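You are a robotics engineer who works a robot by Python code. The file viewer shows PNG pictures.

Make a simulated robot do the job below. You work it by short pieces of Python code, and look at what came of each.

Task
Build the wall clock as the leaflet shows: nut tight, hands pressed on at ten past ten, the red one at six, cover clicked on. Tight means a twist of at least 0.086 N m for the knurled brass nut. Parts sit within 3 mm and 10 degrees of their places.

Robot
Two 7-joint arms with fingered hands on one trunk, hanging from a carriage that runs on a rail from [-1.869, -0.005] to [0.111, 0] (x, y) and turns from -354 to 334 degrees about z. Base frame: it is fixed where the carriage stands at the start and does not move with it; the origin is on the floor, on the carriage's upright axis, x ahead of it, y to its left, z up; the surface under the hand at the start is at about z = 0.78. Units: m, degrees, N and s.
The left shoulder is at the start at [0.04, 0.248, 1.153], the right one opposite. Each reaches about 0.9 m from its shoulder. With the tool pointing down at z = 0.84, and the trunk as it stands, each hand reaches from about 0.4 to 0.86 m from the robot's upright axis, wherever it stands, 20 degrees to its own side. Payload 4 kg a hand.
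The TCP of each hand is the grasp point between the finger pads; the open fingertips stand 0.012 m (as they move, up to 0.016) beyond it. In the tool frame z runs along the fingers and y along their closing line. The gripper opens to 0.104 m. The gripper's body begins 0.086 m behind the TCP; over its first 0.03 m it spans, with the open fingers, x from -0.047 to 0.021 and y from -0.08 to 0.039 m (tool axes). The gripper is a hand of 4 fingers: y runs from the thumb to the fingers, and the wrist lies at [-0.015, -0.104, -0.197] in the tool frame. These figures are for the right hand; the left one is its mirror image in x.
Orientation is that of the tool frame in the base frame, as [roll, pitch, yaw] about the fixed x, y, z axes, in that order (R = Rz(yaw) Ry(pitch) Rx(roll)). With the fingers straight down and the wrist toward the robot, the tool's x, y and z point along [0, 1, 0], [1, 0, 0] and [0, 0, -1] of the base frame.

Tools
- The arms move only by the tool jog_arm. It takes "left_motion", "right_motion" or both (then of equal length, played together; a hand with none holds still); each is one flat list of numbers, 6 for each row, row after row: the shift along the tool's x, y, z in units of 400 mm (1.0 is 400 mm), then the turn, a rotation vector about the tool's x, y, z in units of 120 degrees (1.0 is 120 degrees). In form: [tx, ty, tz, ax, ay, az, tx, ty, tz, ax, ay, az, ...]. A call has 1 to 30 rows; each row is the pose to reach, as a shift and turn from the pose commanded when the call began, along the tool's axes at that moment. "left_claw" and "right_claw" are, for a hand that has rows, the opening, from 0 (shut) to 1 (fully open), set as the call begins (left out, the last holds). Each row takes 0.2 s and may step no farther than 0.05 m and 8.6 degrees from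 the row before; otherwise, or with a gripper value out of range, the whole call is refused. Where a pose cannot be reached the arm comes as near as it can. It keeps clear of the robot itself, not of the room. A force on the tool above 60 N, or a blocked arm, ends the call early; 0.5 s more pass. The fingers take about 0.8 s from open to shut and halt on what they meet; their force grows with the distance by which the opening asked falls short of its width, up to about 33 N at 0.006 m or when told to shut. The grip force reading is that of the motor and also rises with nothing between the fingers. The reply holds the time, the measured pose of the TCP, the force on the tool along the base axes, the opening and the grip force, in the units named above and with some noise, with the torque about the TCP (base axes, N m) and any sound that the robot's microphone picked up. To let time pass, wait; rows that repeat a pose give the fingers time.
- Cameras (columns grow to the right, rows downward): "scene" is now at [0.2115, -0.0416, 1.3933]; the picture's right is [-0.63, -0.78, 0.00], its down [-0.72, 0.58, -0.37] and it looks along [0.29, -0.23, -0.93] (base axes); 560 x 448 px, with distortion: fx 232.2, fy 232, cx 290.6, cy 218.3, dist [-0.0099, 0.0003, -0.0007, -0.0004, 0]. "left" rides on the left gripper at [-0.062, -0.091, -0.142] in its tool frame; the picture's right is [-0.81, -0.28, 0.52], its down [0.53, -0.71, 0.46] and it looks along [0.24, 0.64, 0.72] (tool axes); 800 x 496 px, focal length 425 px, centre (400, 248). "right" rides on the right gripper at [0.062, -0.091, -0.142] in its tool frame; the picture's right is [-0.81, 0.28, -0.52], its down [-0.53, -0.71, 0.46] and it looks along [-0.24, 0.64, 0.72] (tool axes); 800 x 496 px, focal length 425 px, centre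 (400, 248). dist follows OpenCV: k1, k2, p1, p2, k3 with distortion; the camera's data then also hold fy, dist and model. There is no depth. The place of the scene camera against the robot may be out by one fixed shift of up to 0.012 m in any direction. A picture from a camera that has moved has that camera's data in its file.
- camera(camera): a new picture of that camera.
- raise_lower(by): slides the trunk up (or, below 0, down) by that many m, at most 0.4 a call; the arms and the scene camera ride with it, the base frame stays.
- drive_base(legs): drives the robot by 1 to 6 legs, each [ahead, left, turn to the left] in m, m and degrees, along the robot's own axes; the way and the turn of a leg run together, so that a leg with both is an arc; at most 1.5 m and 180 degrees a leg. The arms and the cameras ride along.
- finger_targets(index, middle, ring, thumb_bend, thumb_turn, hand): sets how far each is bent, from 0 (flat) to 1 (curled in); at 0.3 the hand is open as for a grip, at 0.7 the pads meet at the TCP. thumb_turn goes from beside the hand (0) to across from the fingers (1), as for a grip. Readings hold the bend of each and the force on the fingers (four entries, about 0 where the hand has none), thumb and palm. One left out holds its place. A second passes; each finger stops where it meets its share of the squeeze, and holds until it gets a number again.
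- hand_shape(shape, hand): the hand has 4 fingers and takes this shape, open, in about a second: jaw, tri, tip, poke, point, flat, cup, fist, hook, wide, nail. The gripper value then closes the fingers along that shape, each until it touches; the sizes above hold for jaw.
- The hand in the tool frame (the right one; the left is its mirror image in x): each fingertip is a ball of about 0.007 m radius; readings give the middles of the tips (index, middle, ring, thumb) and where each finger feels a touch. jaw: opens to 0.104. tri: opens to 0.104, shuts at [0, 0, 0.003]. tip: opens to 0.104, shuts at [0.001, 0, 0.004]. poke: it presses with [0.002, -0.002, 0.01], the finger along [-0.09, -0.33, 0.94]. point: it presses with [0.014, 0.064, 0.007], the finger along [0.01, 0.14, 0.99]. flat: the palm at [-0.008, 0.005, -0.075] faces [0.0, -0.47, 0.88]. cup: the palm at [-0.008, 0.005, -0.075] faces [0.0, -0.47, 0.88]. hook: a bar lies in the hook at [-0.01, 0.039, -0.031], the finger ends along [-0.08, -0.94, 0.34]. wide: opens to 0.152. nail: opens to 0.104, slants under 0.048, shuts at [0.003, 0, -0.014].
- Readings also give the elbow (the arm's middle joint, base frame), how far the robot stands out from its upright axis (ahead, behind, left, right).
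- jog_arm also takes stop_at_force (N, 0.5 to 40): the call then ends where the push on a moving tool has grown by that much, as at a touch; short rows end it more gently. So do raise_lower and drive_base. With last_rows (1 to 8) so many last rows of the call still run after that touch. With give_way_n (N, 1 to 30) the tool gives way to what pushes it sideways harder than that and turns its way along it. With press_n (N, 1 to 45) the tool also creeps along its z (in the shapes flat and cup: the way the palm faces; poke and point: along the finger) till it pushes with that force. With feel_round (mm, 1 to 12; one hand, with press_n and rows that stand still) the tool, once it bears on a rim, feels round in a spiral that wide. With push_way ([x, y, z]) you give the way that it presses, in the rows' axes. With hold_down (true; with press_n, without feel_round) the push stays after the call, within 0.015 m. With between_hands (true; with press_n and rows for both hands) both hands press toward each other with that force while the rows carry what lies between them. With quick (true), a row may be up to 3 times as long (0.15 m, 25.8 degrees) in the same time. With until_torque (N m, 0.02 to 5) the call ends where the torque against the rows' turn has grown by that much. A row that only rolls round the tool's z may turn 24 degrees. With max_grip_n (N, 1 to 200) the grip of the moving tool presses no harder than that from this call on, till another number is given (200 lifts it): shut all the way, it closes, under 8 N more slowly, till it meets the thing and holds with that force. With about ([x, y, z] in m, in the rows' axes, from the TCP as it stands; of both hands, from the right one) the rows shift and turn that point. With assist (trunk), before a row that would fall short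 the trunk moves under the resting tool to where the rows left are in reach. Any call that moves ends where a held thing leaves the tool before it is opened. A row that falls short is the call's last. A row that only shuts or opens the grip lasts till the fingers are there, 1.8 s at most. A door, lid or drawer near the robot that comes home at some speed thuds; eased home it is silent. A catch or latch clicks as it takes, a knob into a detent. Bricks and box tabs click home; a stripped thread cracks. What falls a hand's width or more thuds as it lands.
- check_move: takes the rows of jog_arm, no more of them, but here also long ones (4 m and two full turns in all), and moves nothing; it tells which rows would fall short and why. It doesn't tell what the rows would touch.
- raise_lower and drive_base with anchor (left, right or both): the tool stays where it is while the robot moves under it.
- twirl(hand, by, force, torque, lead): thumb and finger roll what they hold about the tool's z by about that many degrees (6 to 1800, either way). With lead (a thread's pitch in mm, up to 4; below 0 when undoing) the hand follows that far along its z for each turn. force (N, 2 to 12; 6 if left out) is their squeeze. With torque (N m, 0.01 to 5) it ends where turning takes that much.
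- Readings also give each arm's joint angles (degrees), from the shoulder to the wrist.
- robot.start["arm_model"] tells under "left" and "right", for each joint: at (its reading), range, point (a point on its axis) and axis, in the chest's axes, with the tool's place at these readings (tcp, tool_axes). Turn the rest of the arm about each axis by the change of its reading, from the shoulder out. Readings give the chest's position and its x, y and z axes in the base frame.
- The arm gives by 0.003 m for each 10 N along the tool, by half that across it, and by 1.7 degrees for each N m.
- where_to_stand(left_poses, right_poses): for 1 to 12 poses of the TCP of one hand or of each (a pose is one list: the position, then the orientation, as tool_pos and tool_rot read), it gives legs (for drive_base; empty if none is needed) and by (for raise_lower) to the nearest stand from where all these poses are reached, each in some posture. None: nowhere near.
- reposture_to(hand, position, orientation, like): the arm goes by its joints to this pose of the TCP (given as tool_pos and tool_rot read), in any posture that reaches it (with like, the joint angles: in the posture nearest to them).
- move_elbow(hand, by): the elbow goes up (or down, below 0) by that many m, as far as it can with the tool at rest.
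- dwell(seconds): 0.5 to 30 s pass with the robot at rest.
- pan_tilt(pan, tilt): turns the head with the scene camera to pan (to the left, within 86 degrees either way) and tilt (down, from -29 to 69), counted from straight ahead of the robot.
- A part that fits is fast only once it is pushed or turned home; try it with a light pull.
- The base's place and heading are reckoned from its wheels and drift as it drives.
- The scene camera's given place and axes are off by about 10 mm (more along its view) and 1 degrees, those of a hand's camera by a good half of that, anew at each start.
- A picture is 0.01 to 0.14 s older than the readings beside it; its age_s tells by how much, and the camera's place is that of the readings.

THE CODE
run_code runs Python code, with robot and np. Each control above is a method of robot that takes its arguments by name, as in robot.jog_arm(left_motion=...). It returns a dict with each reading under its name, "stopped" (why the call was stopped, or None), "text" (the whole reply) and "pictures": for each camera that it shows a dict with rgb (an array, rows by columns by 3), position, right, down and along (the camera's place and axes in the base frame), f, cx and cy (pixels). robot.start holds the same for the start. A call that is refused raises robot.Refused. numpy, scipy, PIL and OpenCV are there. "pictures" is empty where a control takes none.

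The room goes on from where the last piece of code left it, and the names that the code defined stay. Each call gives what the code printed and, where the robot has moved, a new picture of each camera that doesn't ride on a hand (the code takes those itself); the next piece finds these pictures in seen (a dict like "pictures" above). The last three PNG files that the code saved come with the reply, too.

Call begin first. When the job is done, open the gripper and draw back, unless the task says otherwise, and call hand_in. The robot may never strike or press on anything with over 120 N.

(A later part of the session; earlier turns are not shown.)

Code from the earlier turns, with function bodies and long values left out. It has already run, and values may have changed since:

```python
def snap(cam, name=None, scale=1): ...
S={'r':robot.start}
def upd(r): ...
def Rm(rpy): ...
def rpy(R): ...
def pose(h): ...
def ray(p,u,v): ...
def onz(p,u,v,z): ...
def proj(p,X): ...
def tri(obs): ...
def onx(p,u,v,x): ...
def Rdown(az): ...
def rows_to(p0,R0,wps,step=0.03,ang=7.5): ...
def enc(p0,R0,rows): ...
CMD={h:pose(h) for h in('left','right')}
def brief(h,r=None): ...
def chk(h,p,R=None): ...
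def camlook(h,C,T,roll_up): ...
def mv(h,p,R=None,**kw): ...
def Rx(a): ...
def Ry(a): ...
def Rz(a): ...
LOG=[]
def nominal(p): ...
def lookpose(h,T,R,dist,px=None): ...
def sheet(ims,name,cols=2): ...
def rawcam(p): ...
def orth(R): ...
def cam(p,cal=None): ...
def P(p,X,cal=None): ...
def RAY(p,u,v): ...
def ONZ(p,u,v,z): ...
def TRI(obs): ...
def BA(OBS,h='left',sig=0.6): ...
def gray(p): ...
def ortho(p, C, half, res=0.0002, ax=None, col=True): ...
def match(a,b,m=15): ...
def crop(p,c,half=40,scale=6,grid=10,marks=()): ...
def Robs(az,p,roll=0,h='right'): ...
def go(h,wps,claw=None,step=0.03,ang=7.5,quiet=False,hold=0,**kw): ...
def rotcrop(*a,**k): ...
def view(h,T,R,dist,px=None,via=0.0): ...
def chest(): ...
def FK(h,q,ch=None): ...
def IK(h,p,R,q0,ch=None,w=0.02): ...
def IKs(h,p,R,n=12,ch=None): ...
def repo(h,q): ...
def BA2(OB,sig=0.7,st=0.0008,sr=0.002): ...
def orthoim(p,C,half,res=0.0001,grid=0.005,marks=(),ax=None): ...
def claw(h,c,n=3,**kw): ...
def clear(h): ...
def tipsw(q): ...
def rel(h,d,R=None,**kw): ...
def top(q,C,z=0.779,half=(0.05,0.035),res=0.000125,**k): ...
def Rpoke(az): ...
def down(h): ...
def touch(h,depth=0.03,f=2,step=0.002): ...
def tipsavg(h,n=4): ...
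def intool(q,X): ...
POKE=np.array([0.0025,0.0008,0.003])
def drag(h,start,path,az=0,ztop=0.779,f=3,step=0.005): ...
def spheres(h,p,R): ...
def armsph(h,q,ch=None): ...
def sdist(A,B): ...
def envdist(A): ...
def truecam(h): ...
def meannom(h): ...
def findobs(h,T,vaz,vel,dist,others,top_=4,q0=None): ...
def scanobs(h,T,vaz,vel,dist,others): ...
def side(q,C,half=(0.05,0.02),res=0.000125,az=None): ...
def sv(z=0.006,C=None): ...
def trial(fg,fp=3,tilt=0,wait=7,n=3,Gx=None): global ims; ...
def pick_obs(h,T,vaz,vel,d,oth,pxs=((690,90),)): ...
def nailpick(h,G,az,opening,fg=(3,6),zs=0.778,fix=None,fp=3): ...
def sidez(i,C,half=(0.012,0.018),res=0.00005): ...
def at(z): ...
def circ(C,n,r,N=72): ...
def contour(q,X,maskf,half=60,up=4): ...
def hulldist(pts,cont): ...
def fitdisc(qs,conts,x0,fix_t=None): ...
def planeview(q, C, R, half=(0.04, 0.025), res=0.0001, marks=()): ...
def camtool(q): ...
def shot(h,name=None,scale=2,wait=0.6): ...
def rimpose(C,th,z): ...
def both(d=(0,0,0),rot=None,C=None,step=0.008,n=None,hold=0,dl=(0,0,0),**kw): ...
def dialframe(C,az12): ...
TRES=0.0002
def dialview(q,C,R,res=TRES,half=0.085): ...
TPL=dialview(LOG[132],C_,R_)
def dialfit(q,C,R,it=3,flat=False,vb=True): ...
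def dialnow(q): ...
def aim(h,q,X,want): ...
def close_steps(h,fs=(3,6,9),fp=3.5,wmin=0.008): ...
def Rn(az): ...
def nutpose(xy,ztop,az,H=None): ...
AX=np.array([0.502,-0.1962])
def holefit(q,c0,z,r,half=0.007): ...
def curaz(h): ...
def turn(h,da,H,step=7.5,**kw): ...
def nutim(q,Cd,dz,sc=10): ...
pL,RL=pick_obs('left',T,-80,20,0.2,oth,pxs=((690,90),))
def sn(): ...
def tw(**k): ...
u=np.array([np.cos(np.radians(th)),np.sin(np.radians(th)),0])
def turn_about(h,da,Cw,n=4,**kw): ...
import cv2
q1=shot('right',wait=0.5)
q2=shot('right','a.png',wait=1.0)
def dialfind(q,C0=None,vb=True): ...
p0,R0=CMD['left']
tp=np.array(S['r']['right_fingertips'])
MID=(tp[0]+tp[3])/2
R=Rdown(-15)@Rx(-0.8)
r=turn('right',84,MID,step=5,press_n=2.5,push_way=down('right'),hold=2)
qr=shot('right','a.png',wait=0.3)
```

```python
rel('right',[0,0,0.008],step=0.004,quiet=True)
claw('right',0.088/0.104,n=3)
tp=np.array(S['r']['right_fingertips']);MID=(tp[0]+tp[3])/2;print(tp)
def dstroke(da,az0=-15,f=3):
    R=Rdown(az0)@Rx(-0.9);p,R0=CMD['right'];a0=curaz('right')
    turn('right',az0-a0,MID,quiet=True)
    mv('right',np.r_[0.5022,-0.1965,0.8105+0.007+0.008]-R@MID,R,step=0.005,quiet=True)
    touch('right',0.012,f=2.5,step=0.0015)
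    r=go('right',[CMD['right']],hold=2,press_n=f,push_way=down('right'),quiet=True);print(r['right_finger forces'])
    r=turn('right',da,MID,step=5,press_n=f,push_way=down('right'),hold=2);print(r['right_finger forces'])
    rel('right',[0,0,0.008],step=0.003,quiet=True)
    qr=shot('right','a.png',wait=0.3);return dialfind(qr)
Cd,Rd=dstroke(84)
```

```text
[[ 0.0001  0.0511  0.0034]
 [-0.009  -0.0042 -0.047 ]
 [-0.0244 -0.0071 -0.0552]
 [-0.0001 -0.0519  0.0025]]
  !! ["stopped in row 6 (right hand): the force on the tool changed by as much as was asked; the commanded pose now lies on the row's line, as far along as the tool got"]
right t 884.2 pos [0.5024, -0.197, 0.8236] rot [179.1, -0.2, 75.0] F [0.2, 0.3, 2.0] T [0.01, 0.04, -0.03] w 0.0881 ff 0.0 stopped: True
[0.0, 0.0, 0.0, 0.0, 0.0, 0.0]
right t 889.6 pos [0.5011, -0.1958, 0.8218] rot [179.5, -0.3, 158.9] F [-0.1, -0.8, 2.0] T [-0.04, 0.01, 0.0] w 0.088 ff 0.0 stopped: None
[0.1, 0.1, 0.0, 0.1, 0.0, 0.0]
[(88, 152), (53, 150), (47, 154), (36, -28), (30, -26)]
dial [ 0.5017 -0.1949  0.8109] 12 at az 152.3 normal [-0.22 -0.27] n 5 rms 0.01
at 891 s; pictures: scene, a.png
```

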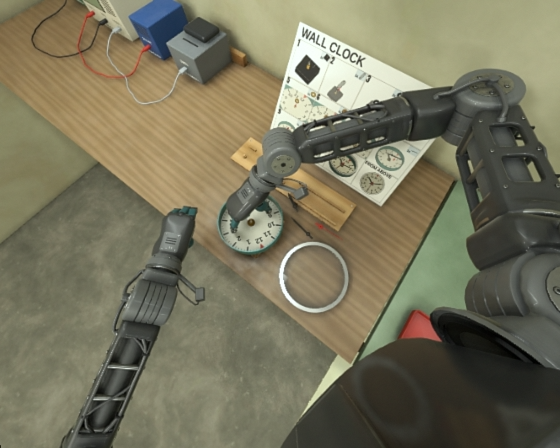

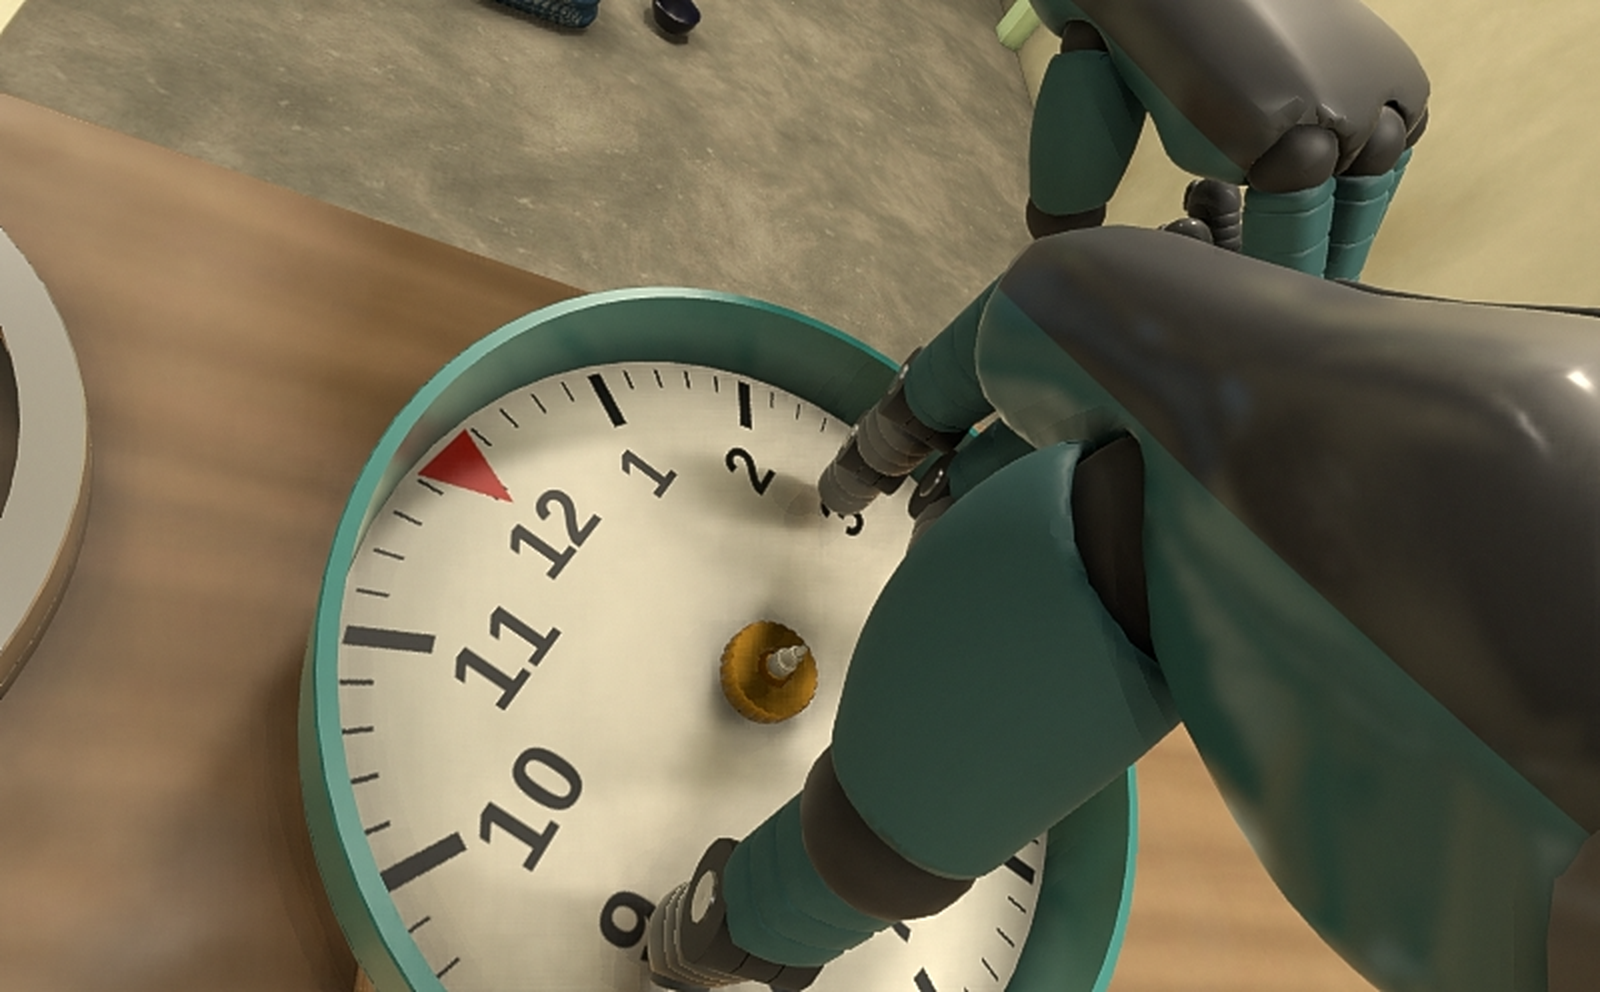

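```python
for q in LOG:
    if 'tips' in q:
        t=np.array(q['tips'])
        if t[0][2]>-0.005 and abs(t[0][1]-t[3][1])<0.025: print(q['i'],q['h'],q['tp'].round(3),t[0],t[1],t[3])
```

```text
49 right [ 0.347 -0.364  0.904] [0.0013 0.0123 0.0051] [-0.0091 -0.0041 -0.0469] [-0.0006 -0.0126  0.0035]
50 right [ 0.606 -0.374  0.902] [0.0013 0.0123 0.0051] [-0.0091 -0.0041 -0.0469] [-0.0006 -0.0126  0.0035]
51 right [ 0.497 -0.313  0.803] [0.0013 0.0123 0.0051] [-0.0091 -0.0041 -0.0469] [-0.0006 -0.0126  0.0035]
52 right [ 0.498 -0.316  0.794] [0.0013 0.0123 0.0051] [-0.0091 -0.0041 -0.0469] [-0.0006 -0.0126  0.0035]
54 right [ 0.501 -0.309  0.793] [0.0013 0.0122 0.0042] [-0.0086 -0.0033 -0.0471] [ 0.0004 -0.0126  0.003 ]
57 right [ 0.542 -0.299  0.812] [0.0025 0.0008 0.0029] [-0.0096 -0.0044 -0.0469] [ 0.0059 -0.0026 -0.0418]
58 right [ 0.605 -0.299  0.791] [ 0.0033 -0.0064  0.0017] [-0.0096 -0.0044 -0.0469] [ 0.0059 -0.0026 -0.0418]
70 right [ 0.609 -0.227  0.797] [0.0019 0.0009 0.0033] [-0.0091 -0.0047 -0.0469] [ 0.0067 -0.0027 -0.0418]
117 right [ 0.692 -0.318  0.795] [ 0.0019 -0.0001  0.0034] [-0.0085 -0.0036 -0.0466] [ 0.0061 -0.0031 -0.0404]
118 right [ 0.691 -0.296  0.789] [0.0021 0.0009 0.0032] [-0.0085 -0.0036 -0.0466] [ 0.0061 -0.0031 -0.0404]
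119 right [ 0.685 -0.349  0.838] [ 0.0013 -0.0002  0.0022] [-0.0085 -0.0036 -0.0466] [ 0.0061 -0.0031 -0.0404]
134 right [ 0.666 -0.174  0.802] [0.0093 0.0056 0.003 ] [-0.0096  0.0061  0.0032] [ 0.0006 -0.0079  0.0023]
135 right [ 0.671 -0.276  0.801] [0.0085 0.0056 0.0035] [-0.0094  0.0062  0.0028] [-0.0011 -0.0079  0.0024]
137 left [ 0.677 -0.109  0.81 ] [-0.0024  0.0031  0.0044] [ 0.009  -0.0029 -0.0594] [-0.0014 -0.0077  0.0022]
138 left [ 0.605 -0.112  0.86 ] [-0.002   0.0028  0.0035] [ 0.009  -0.0029 -0.0594] [ 0.0001 -0.0077  0.0023]
139 left [ 0.502 -0.112  0.86 ] [-0.002   0.0028  0.0035] [ 0.009  -0.0029 -0.0594] [-0.0011 -0.0091  0.002 ]
140 left [ 0.502 -0.114  0.852] [-0.002   0.0028  0.0035] [ 0.009  -0.0029 -0.0594] [-0.0011 -0.0091  0.002 ]
141 left [ 0.503 -0.114  0.843] [-0.002   0.0028  0.0035] [ 0.009  -0.0029 -0.0594] [-0.0011 -0.0091  0.002 ]
142 left [ 0.502 -0.113  0.836] [-0.002   0.0028  0.0035] [ 0.009  -0.0029 -0.0594] [ 0.0002 -0.0089  0.0033]
143 left [ 0.503 -0.113  0.827] [-0.0019  0.0004  0.0035] [ 0.009  -0.0029 -0.0594] [ 0.0005 -0.0047  0.0019]
144 left [ 0.498 -0.113  0.825] [-0.0029  0.0018  0.0034] [ 0.009  -0.0029 -0.0594] [-0.0002 -0.0057  0.0016]
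147 right [ 0.715 -0.383  0.797] [0.0022 0.     0.003 ] [-0.0084 -0.0037 -0.0473] [ 0.0053 -0.0029 -0.0411]
148 right [ 0.72  -0.331  0.826] [0.0019 0.0009 0.0029] [-0.0084 -0.0037 -0.0473] [ 0.0053 -0.0029 -0.0411]
149 right [ 0.721 -0.303  0.795] [0.0019 0.0009 0.0029] [-0.0084 -0.0037 -0.0473] [ 0.0053 -0.0029 -0.0411]
198 left [ 0.524 -0.114  0.83 ] [-0.0014  0.0032  0.0043] [ 0.008  -0.0026 -0.0552] [ 0.0028 -0.005   0.0038]
at 891 s; pictures: none, as the robot has not moved
```

```python
rel('left',[0.05,0.07,0.05],step=0.02,quiet=True)
rel('right',[0,0,0.04],step=0.015,quiet=True)
claw('right',0.024/0.104,n=3)
upd(robot.hand_shape(shape='tri',hand='right'))
claw('right',0.024/0.104,n=4,max_grip_n=10)
print(S['r']['right_fingertips'])
def wallpose(th,z,r=0.08375,C0=(0.5017,-0.1958)):
    return np.array([C0[0]+r*np.cos(np.radians(th)),C0[1]+r*np.sin(np.radians(th)),z]),Rdown(th)
go('right',[wallpose(t,0.868) for t in (40,10,-20,-50)]+[wallpose(-55,0.856)],step=0.025)
clear('right')
qr=shot('right','a.png',wait=0.3);Cd,Rd=dialfit(qr,Cd,Rd)
print([np.hypot(*(t[:2]-Cd[:2])) for t in tipsw(qr)])
```

```text
[[0.0095, 0.0188, 0.0041], [-0.0091, 0.0188, 0.0041], [-0.0244, -0.0071, -0.0552], [0.0001, -0.0198, 0.0031]]
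right t 902.6 pos [0.55, -0.2644, 0.8539] rot [-179.9, -0.1, 35.0] F [0.0, -0.3, 0.0] T [-0.02, -0.03, 0.01] w 0.0217 ff 0.1 stopped: None
right q [80.6, 39.2, -93.2, 116.2, 46.8, -102.8, 116.9] elbow [ 0.297 -0.489  1.088] leaflet dist 0.170 min z 1.052
dial [ 0.4992 -0.1962  0.8093] 12 at az 152.0 normal [0.02 1.6 ] n 4 rms 0.07
[np.float64(0.1044800740086021), np.float64(0.06538906658817029)]
at 903 s; pictures: scene, a.png
```

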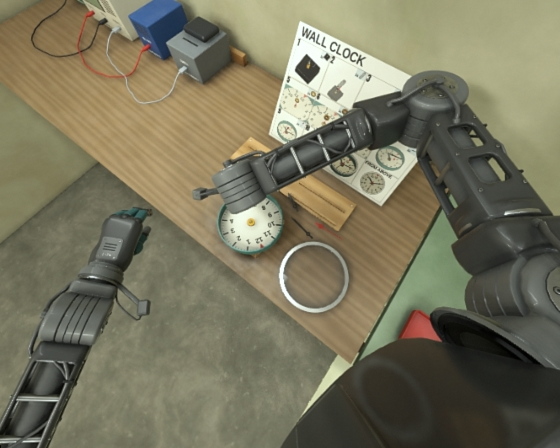

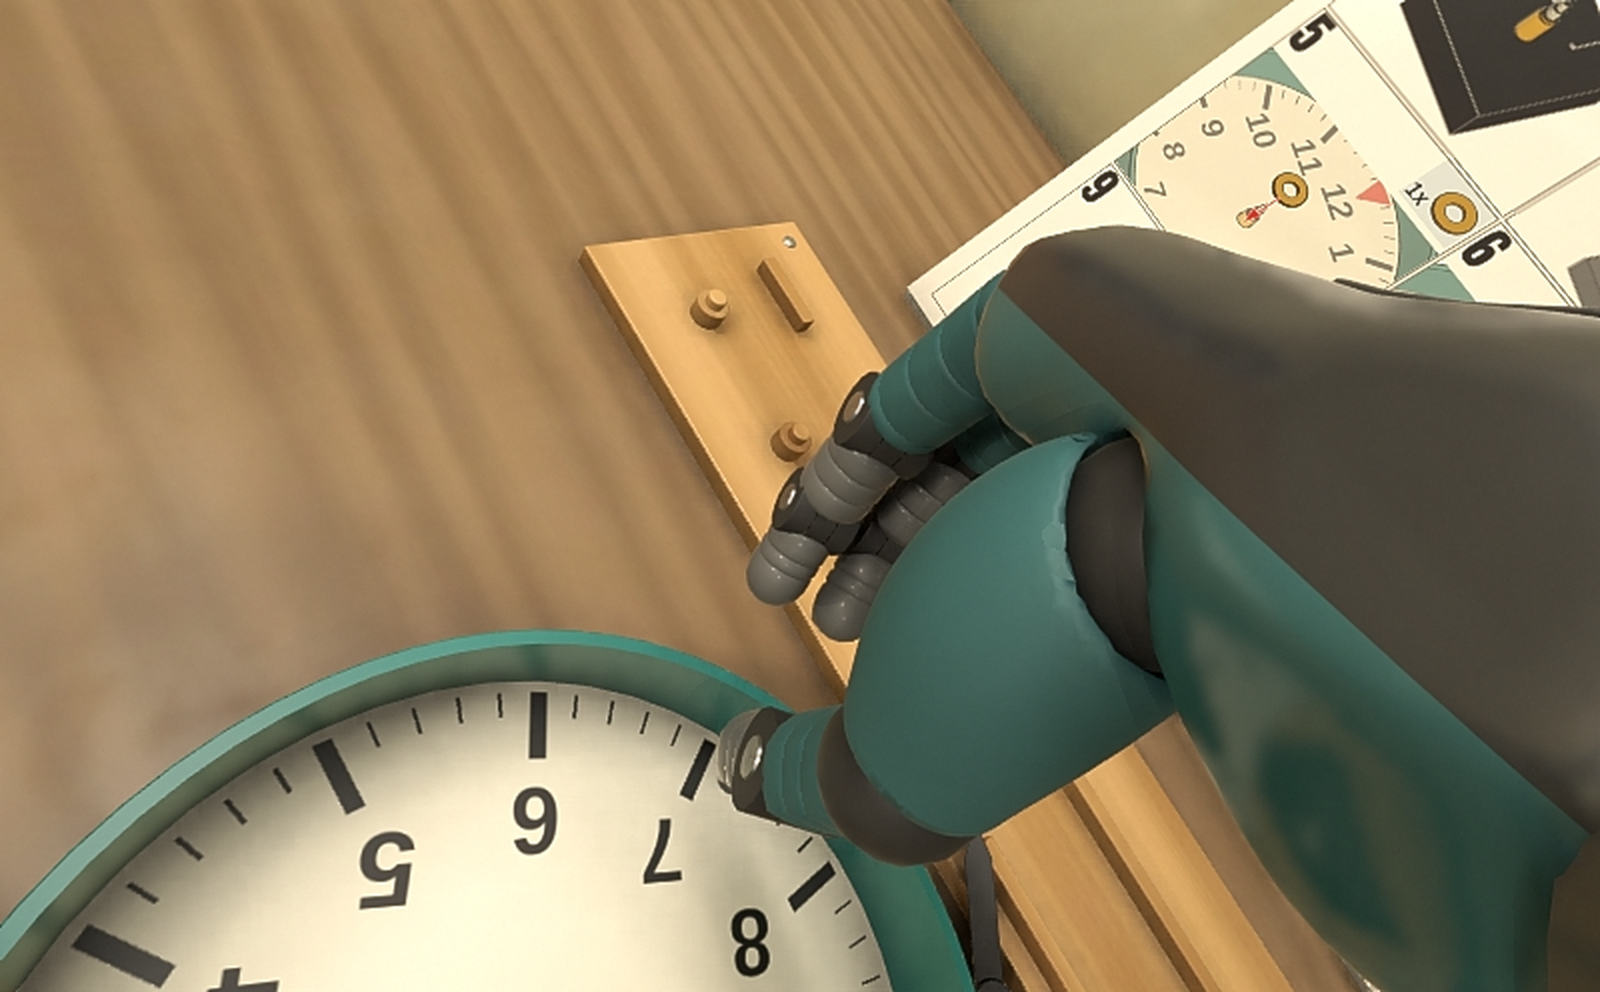

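```python
mv('right',*wallpose(-55,0.8305,r=0.0835),step=0.005,stop_at_force=4)
qr=shot('right',wait=0.3);Cd,Rd=dialfit(qr,np.array([0.501,-0.1958,0.811]),dialframe(Cd,152.2)[1],flat=True)
print([np.hypot(*(t[:2]-Cd[:2])) for t in tipsw(qr)])
claw('right',0.008/0.104,n=3,max_grip_n=8)
for k in range(3):
    r=go('right',[CMD['right']],claw=0.0,hold=3,max_grip_n=8);print(r['right_finger forces'],r['right_fingertips'])
qr=shot('right','a.png',wait=0.3);Cd,Rd=dialfit(qr,Cd,Rd,flat=True)
```

```text
right t 904.9 pos [0.55, -0.2643, 0.8303] rot [-179.9, -0.1, 35.3] F [0.5, 0.6, -0.5] T [-0.03, 0.01, -0.02] w 0.0217 ff 0.1 stopped: None
dial [ 0.4996 -0.1963  0.811 ] 12 at az 152.2 normal [0. 0.] n 4 rms 0.25
[np.float64(0.10493208545443948), np.float64(0.06582703699673084)]
right t 908.1 pos [0.5494, -0.2639, 0.833] rot [-180.0, 0.1, 35.6] F [-5.8, -2.1, 14.2] T [-0.17, 0.19, 0.34] w 0.0 ff 7.9 stopped: None
[0.1, 0.0, 0.1, 0.1, 0.0, 0.0] [[0.0089, 0.004, 0.0043], [-0.0079, 0.0042, 0.0028], [-0.0254, -0.0055, -0.0627], [0.0008, -0.0028, 0.0031]]
right t 909.2 pos [0.5496, -0.2659, 0.8331] rot [-179.9, 0.2, 35.6] F [-4.2, -2.1, 13.3] T [-0.1, 0.24, 0.37] w 0.0 ff 8.1 stopped: None
[0.0, 0.0, 0.0, 0.0, 0.0, 0.0] [[0.0097, 0.0037, 0.0043], [-0.0079, 0.0042, 0.0028], [-0.025, -0.0034, -0.0651], [0.0008, -0.0028, 0.0031]]
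right t 910.3 pos [0.5497, -0.266, 0.8326] rot [-179.9, 0.2, 35.6] F [-3.1, -0.9, 7.1] T [0.06, 0.16, 0.2] w 0.0 ff 8.0 stopped: None
[0.6, 0.4, 0.1, 0.0, 5.8, 0.0] [[0.0097, 0.0037, 0.0043], [-0.0079, 0.0042, 0.0028], [-0.025, -0.0034, -0.0651], [0.0008, -0.0028, 0.0031]]
dial [ 0.5017 -0.1964  0.811 ] 12 at az 151.1 normal [0. 0.] n 4 rms 0.67
at 911 s; pictures: scene, a.png
```

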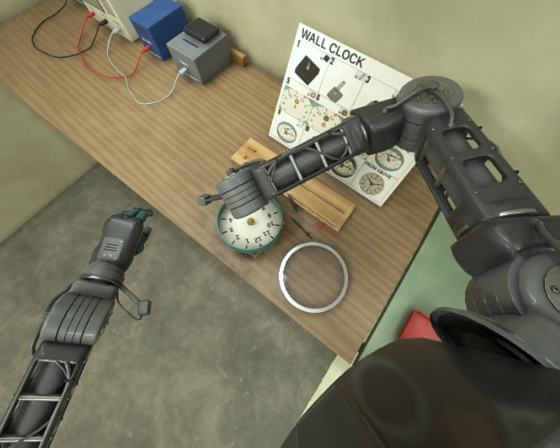

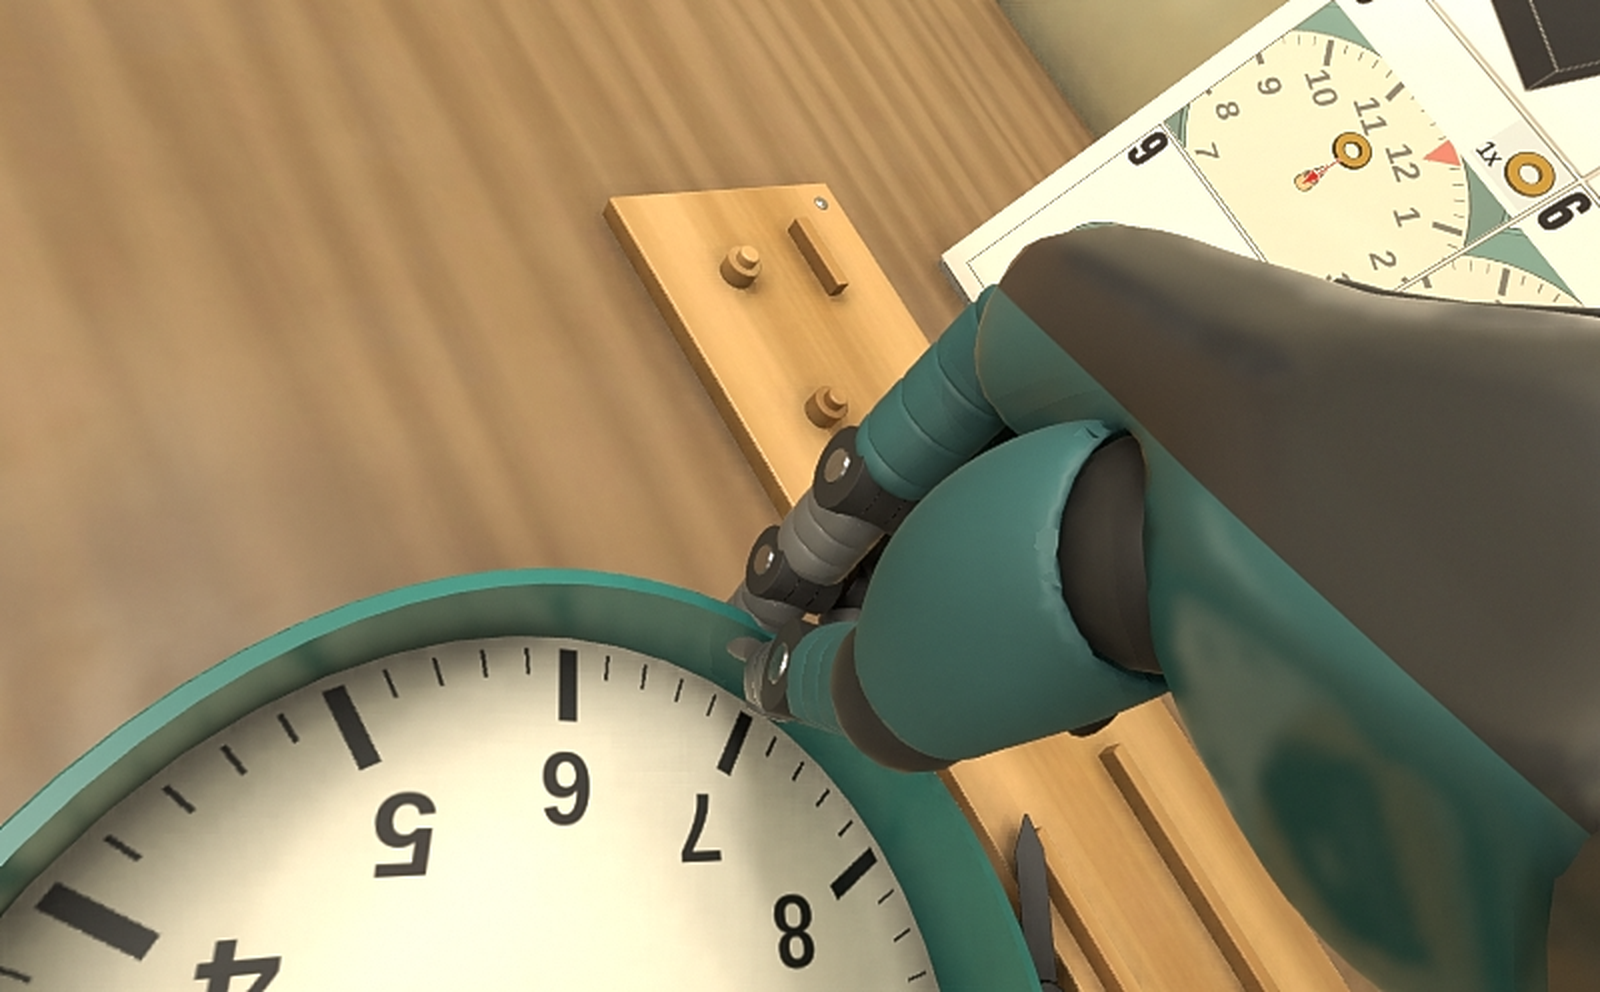

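```python
claw('right',0.024/0.104,n=5,max_grip_n=10)
brief('right');print(S['r']['right_fingertips'])
qr=shot('right','a.png',wait=0.3);Cd,Rd=dialfit(qr,Cd,Rd,flat=True)
```

```text
right t 916.5 pos [0.5495, -0.265, 0.8299] rot [-179.9, -0.1, 35.2] F [-0.4, 0.3, -0.6] T [-0.02, -0.03, -0.01] w 0.0234 ff 0.0 stopped: None
[[0.0095, 0.0194, 0.0041], [-0.0095, 0.0181, 0.0045], [-0.0246, -0.0068, -0.0547], [0.0003, -0.0199, 0.003]]
dial [ 0.5016 -0.1955  0.811 ] 12 at az 150.0 normal [0. 0.] n 4 rms 0.18
at 917 s; pictures: scene, a.png
```

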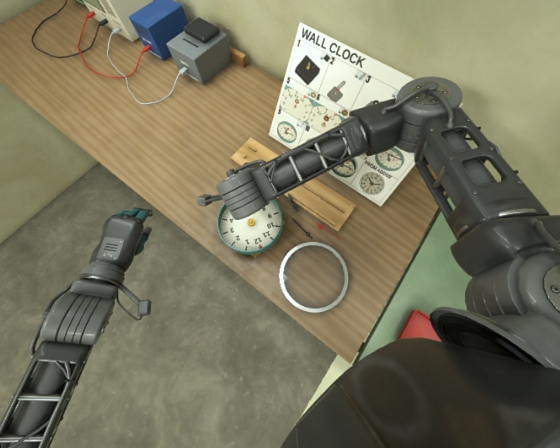

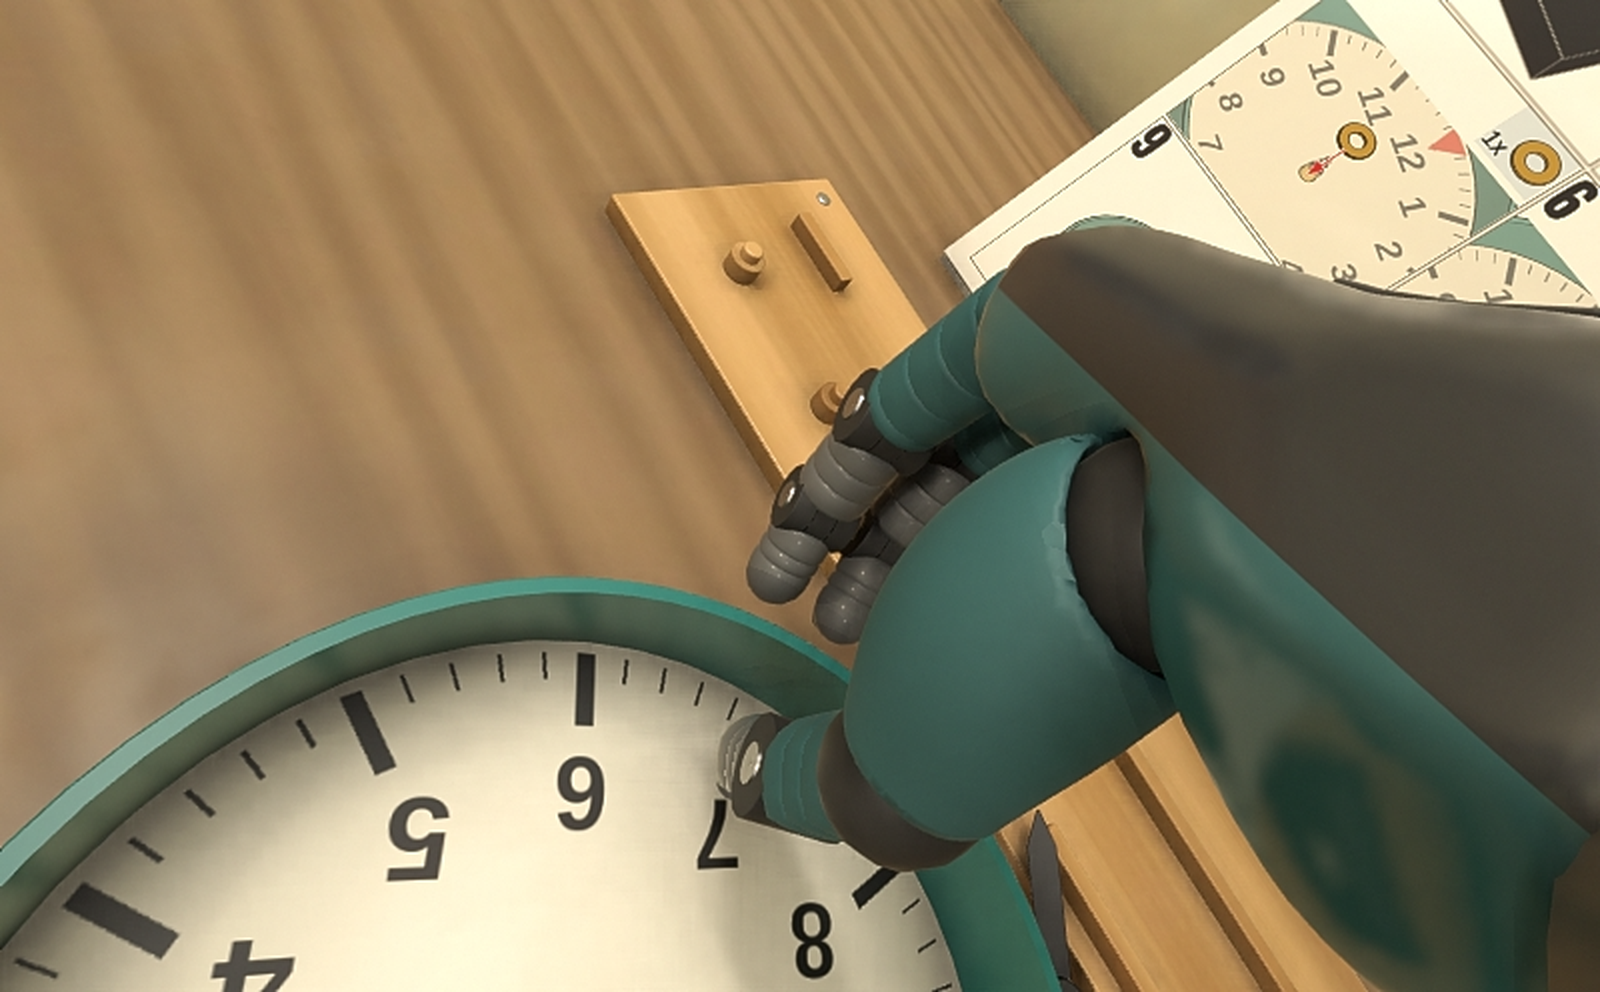

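```python
claw('right',0.008/0.104,n=3,max_grip_n=5)
r=go('right',[CMD['right']],claw=0.0012/0.104,hold=5,max_grip_n=5);print(r['right_finger forces'],r['right_fingertips'])
qr=shot('right',wait=0.3);Cd,Rd=dialfit(qr,Cd,Rd,flat=True)
if abs(S['r']['right_contact_force'][2])<4:
    r=go('right',[wallpose(t,0.8305,r=0.0835) for t in np.arange(-52,-24,3)],hold=1);print(r['right_finger forces'],r['right_fingertips'])
    qr=shot('right','a.png',wait=0.3);Cd,Rd=dialfit(qr,Cd,dialframe(Cd,180)[1],flat=True)
```

```text
right t 920.6 pos [0.5489, -0.2652, 0.8316] rot [-179.7, 0.3, 35.6] F [-1.8, -1.2, 6.9] T [0.05, 0.15, 0.16] w 0.0 ff 4.8 stopped: None
[0.3, 0.3, 0.1, 0.1, 3.9, 0.1] [[0.0088, 0.0046, 0.0042], [-0.0085, 0.0028, 0.0032], [-0.025, -0.0051, -0.0639], [0.0008, -0.0056, 0.0031]]
dial [ 0.4999 -0.1944  0.811 ] 12 at az 150.1 normal [0. 0.] n 4 rms 0.16
at 922 s; pictures: scene
```

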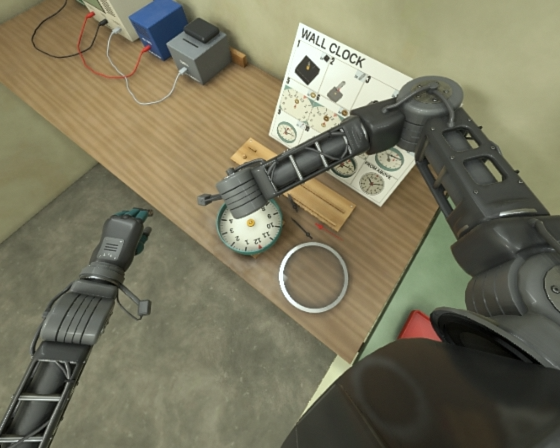

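```python
print([l for l in S['r']['text'].split('\n') if l.startswith('right_')])
a=crop(qr,(395,320),(50,50),9,marks=list(tipsw(qr)))
claw('right',0.024/0.104,n=5,max_grip_n=10)
brief('right')
qr=shot('right',wait=0.3);Cd,Rd=dialfit(qr,Cd,Rd,flat=True)
a.save('a.png')
```

```text
['right_tool_pos: [0.5488, -0.2654, 0.8316]', 'right_tool_rot: [-179.7, 0.3, 35.6]', 'right_contact_force: [-4.8, -1.9, 14.1]', 'right_mean force: [-3.32, -1.86, 9.42]', 'right_ft_torque: [-0.09, 0.32, 0.3]', 'right_grip_width: 0.0', 'right_finger_force: 5.0', 'right_shape: tri', 'right_bend: [0.7, 0.71, 1.0, 0.7, 1.0]', 'right_finger forces: [0.0, 0.0, 0.0, 0.1, 0.1, 0.0]', 'right_fingertips: [[0.0088, 0.0046, 0.0042], [-0.0085, 0.0028, 0.0032], [-0.025, -0.0051, -0.0639], [0.0008, -0.0056, 0.0031]]', 'right_joint angles: [79.1, 38.8, -95.3, 114.9, 44.8, -100.5, 117.3]', 'right_elbow: [0.2985, -0.4864, 1.0826]']
right t 927.4 pos [0.5488, -0.2638, 0.8319] rot [180.0, 0.0, 35.4] F [-0.2, 0.0, 0.0] T [0.01, -0.01, 0.03] w 0.0229 ff 0.0 stopped: None
dial [ 0.4993 -0.1951  0.811 ] 12 at az 149.9 normal [0. 0.] n 4 rms 0.34
at 928 s; pictures: scene, a.png
```

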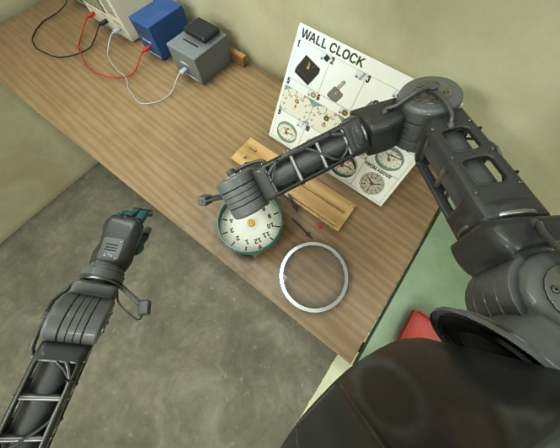

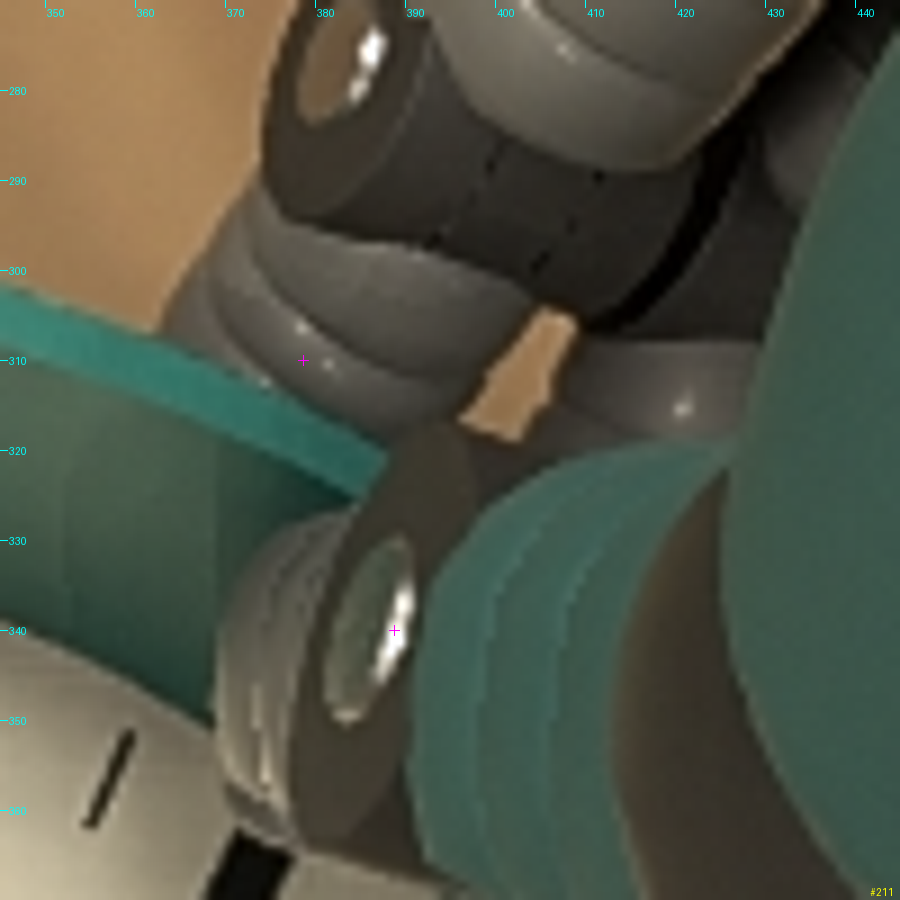

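```python
rel('right',[0,0,0.035],step=0.008,quiet=True)
upd(robot.hand_shape(shape='poke',hand='right'))
AXc=np.array([0.5017,-0.1958])
def facept(th,r,z): return np.array([AXc[0]+r*np.cos(np.radians(th)),AXc[1]+r*np.sin(np.radians(th)),z])
RP=Rpoke(10)
go('right',[(facept(-55,0.06,0.865)-RP@POKE,RP),(facept(-60,0.045,0.835)-RP@POKE,RP),(facept(-60,0.045,0.8105+0.007+0.006)-RP@POKE,RP)],step=0.015)
def facedrag(h,th0,da,r=0.045,f=2.0,st=4):
    p,R=CMD[h];n=max(1,int(np.ceil(abs(da)/st)));o=facept(th0,r,0)
    return go(h,[(p+facept(th0+da*k/n,r,0)-o,R) for k in range(1,n+1)],press_n=f,push_way=down(h),hold=1)
touch('right',0.012,f=2.5,step=0.0015)
r=go('right',[CMD['right']],hold=2,press_n=2,push_way=down('right'));print(r['right_finger forces'])
r=facedrag('right',-60,40);print(r['right_finger forces'])
qr=shot('right','a.png',wait=0.3);Cd,Rd=dialfind(qr)
```

```text
right t 934.0 pos [0.5238, -0.2357, 0.8253] rot [161.9, -0.3, 99.9] F [0.6, 0.1, -0.5] T [-0.02, -0.04, -0.01] w 0.0 ff 0.1 stopped: None
  !! ["stopped in row 8 (right hand): the force on the tool changed by as much as was asked; the commanded pose now lies on the row's line, as far along as the tool got"]
right t 936.1 pos [0.5246, -0.2368, 0.821] rot [161.5, -0.2, 100.0] F [-0.5, 0.2, 2.5] T [-0.01, -0.03, 0.0] w 0.0 ff 0.1 stopped: True
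right t 937.3 pos [0.5227, -0.2372, 0.821] rot [161.5, -0.2, 100.0] F [-0.2, -0.3, 2.9] T [0.04, -0.01, -0.03] w 0.0 ff 0.2 stopped: None
[0.1, 0.0, 0.0, 0.0, 0.0, 0.1]
right t 939.9 pos [0.5432, -0.2133, 0.8203] rot [161.5, -0.1, 100.1] F [0.3, 0.5, 1.7] T [0.0, -0.02, 0.0] w 0.0 ff 0.1 stopped: None
[0.1, 0.1, 0.0, 0.1, 0.0, 0.0]
[(47, 160), (42, 158), (36, 190), (32, 188), (31, 222)]
dial [ 0.5024 -0.1942  0.8115] 12 at az 159.4 normal [0.15 0.1 ] n 5 rms 0.02
at 941 s; pictures: scene, a.png
```

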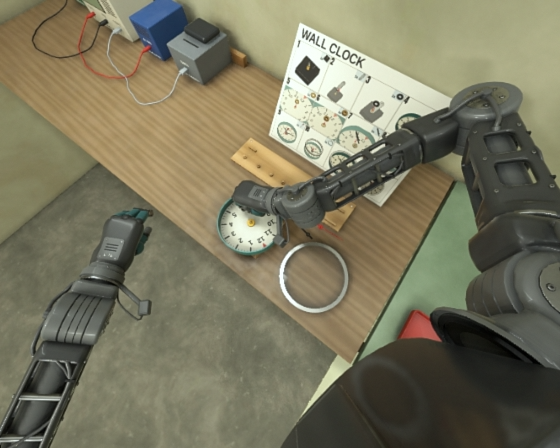

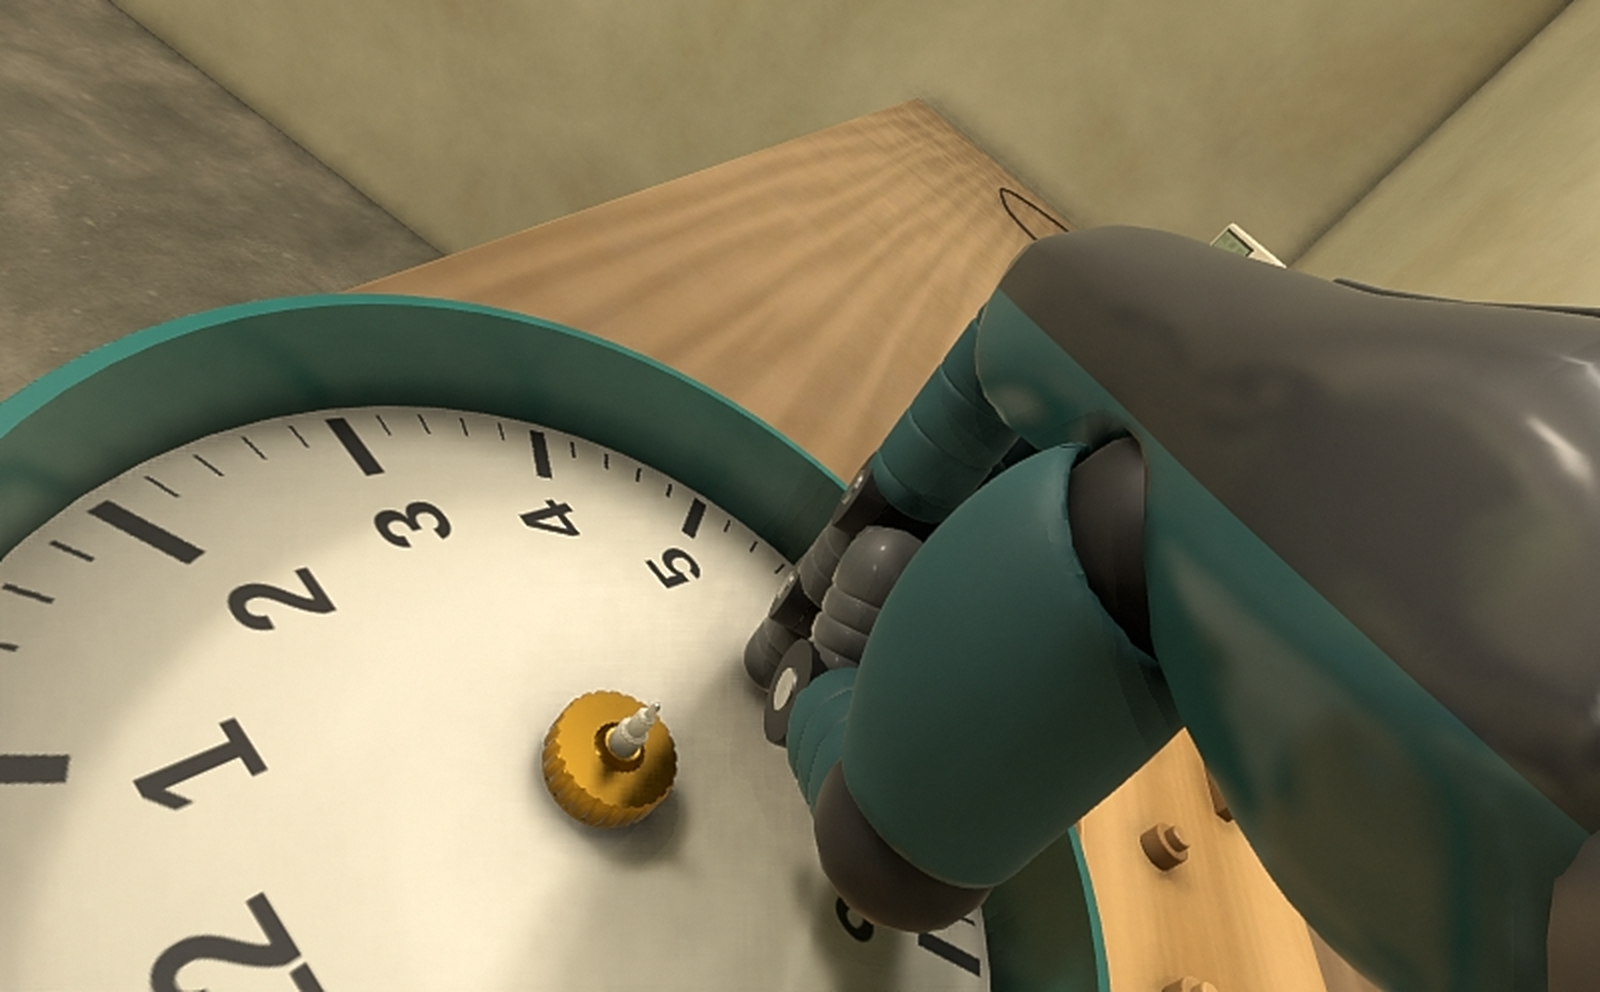

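```python
rel('right',[0,0,0.035],step=0.008,quiet=True)
def pokepose(th,r,z):
    R=Rpoke(th);return facept(th,r,z)-R@POKE,R
go('right',[pokepose(-20,0.10,0.857),pokepose(-35,0.10,0.857),pokepose(-35,0.10,0.825)],step=0.012)
def inward(h,th): return [float(x) for x in CMD[h][1].T@[-np.cos(np.radians(th)),-np.sin(np.radians(th)),0]]
r=mv('right',*pokepose(-35,0.089,0.825),step=0.0015,stop_at_force=2)
r=go('right',[CMD['right']],hold=2,press_n=1.5,push_way=inward('right',-35));print(r['right_finger forces'])
def rad(h): 
    p,R=pose(h);b=p+R@POKE;return np.hypot(*(b[:2]-AXc)),np.degrees(np.arctan2(b[1]-AXc[1],b[0]-AXc[0])),b[2]
print(rad('right'))
r=turn_about('right',20,AXc,n=6,press_n=1.5,push_way=inward('right',-25),hold=1);print(r['right_finger forces'],rad('right'))
qr=shot('right','a.png',wait=0.3);Cd,Rd=dialfind(qr)
```

```text
right t 948.4 pos [0.5804, -0.2544, 0.8265] rot [162.1, -0.2, 54.8] F [0.2, -0.6, -0.9] T [0.0, -0.01, -0.02] w 0.0 ff 0.2 stopped: None
right t 950.3 pos [0.5717, -0.2494, 0.828] rot [162.2, -0.2, 54.8] F [-0.7, -0.5, 0.6] T [-0.03, 0.01, 0.01] w 0.0 ff 0.0 stopped: None
right t 951.5 pos [0.5711, -0.2474, 0.8293] rot [162.1, -0.2, 54.8] F [0.0, -0.1, -0.2] T [0.02, -0.01, 0.05] w 0.0 ff 0.0 stopped: None
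[0.1, 0.0, 0.0, 0.0, 0.0, 0.0]
(np.float64(0.08813779908475718), np.float64(-34.973243448905336), np.float64(0.8266998446054385))
right t 953.4 pos [0.5835, -0.2211, 0.828] rot [162.3, 0.2, 75.2] F [2.0, -0.9, 0.9] T [0.06, 0.15, -0.01] w 0.0 ff 0.0 stopped: None
[0.4, 0.0, 0.0, 0.1, 0.0, 0.0] (np.float64(0.08722977502436072), np.float64(-15.505665608042028), np.float64(0.8253765313064421))
[(34, 258), (28, -70), (27, 228), (25, -40), (25, 256)]
few 0
at 954 s; pictures: scene, a.png
```

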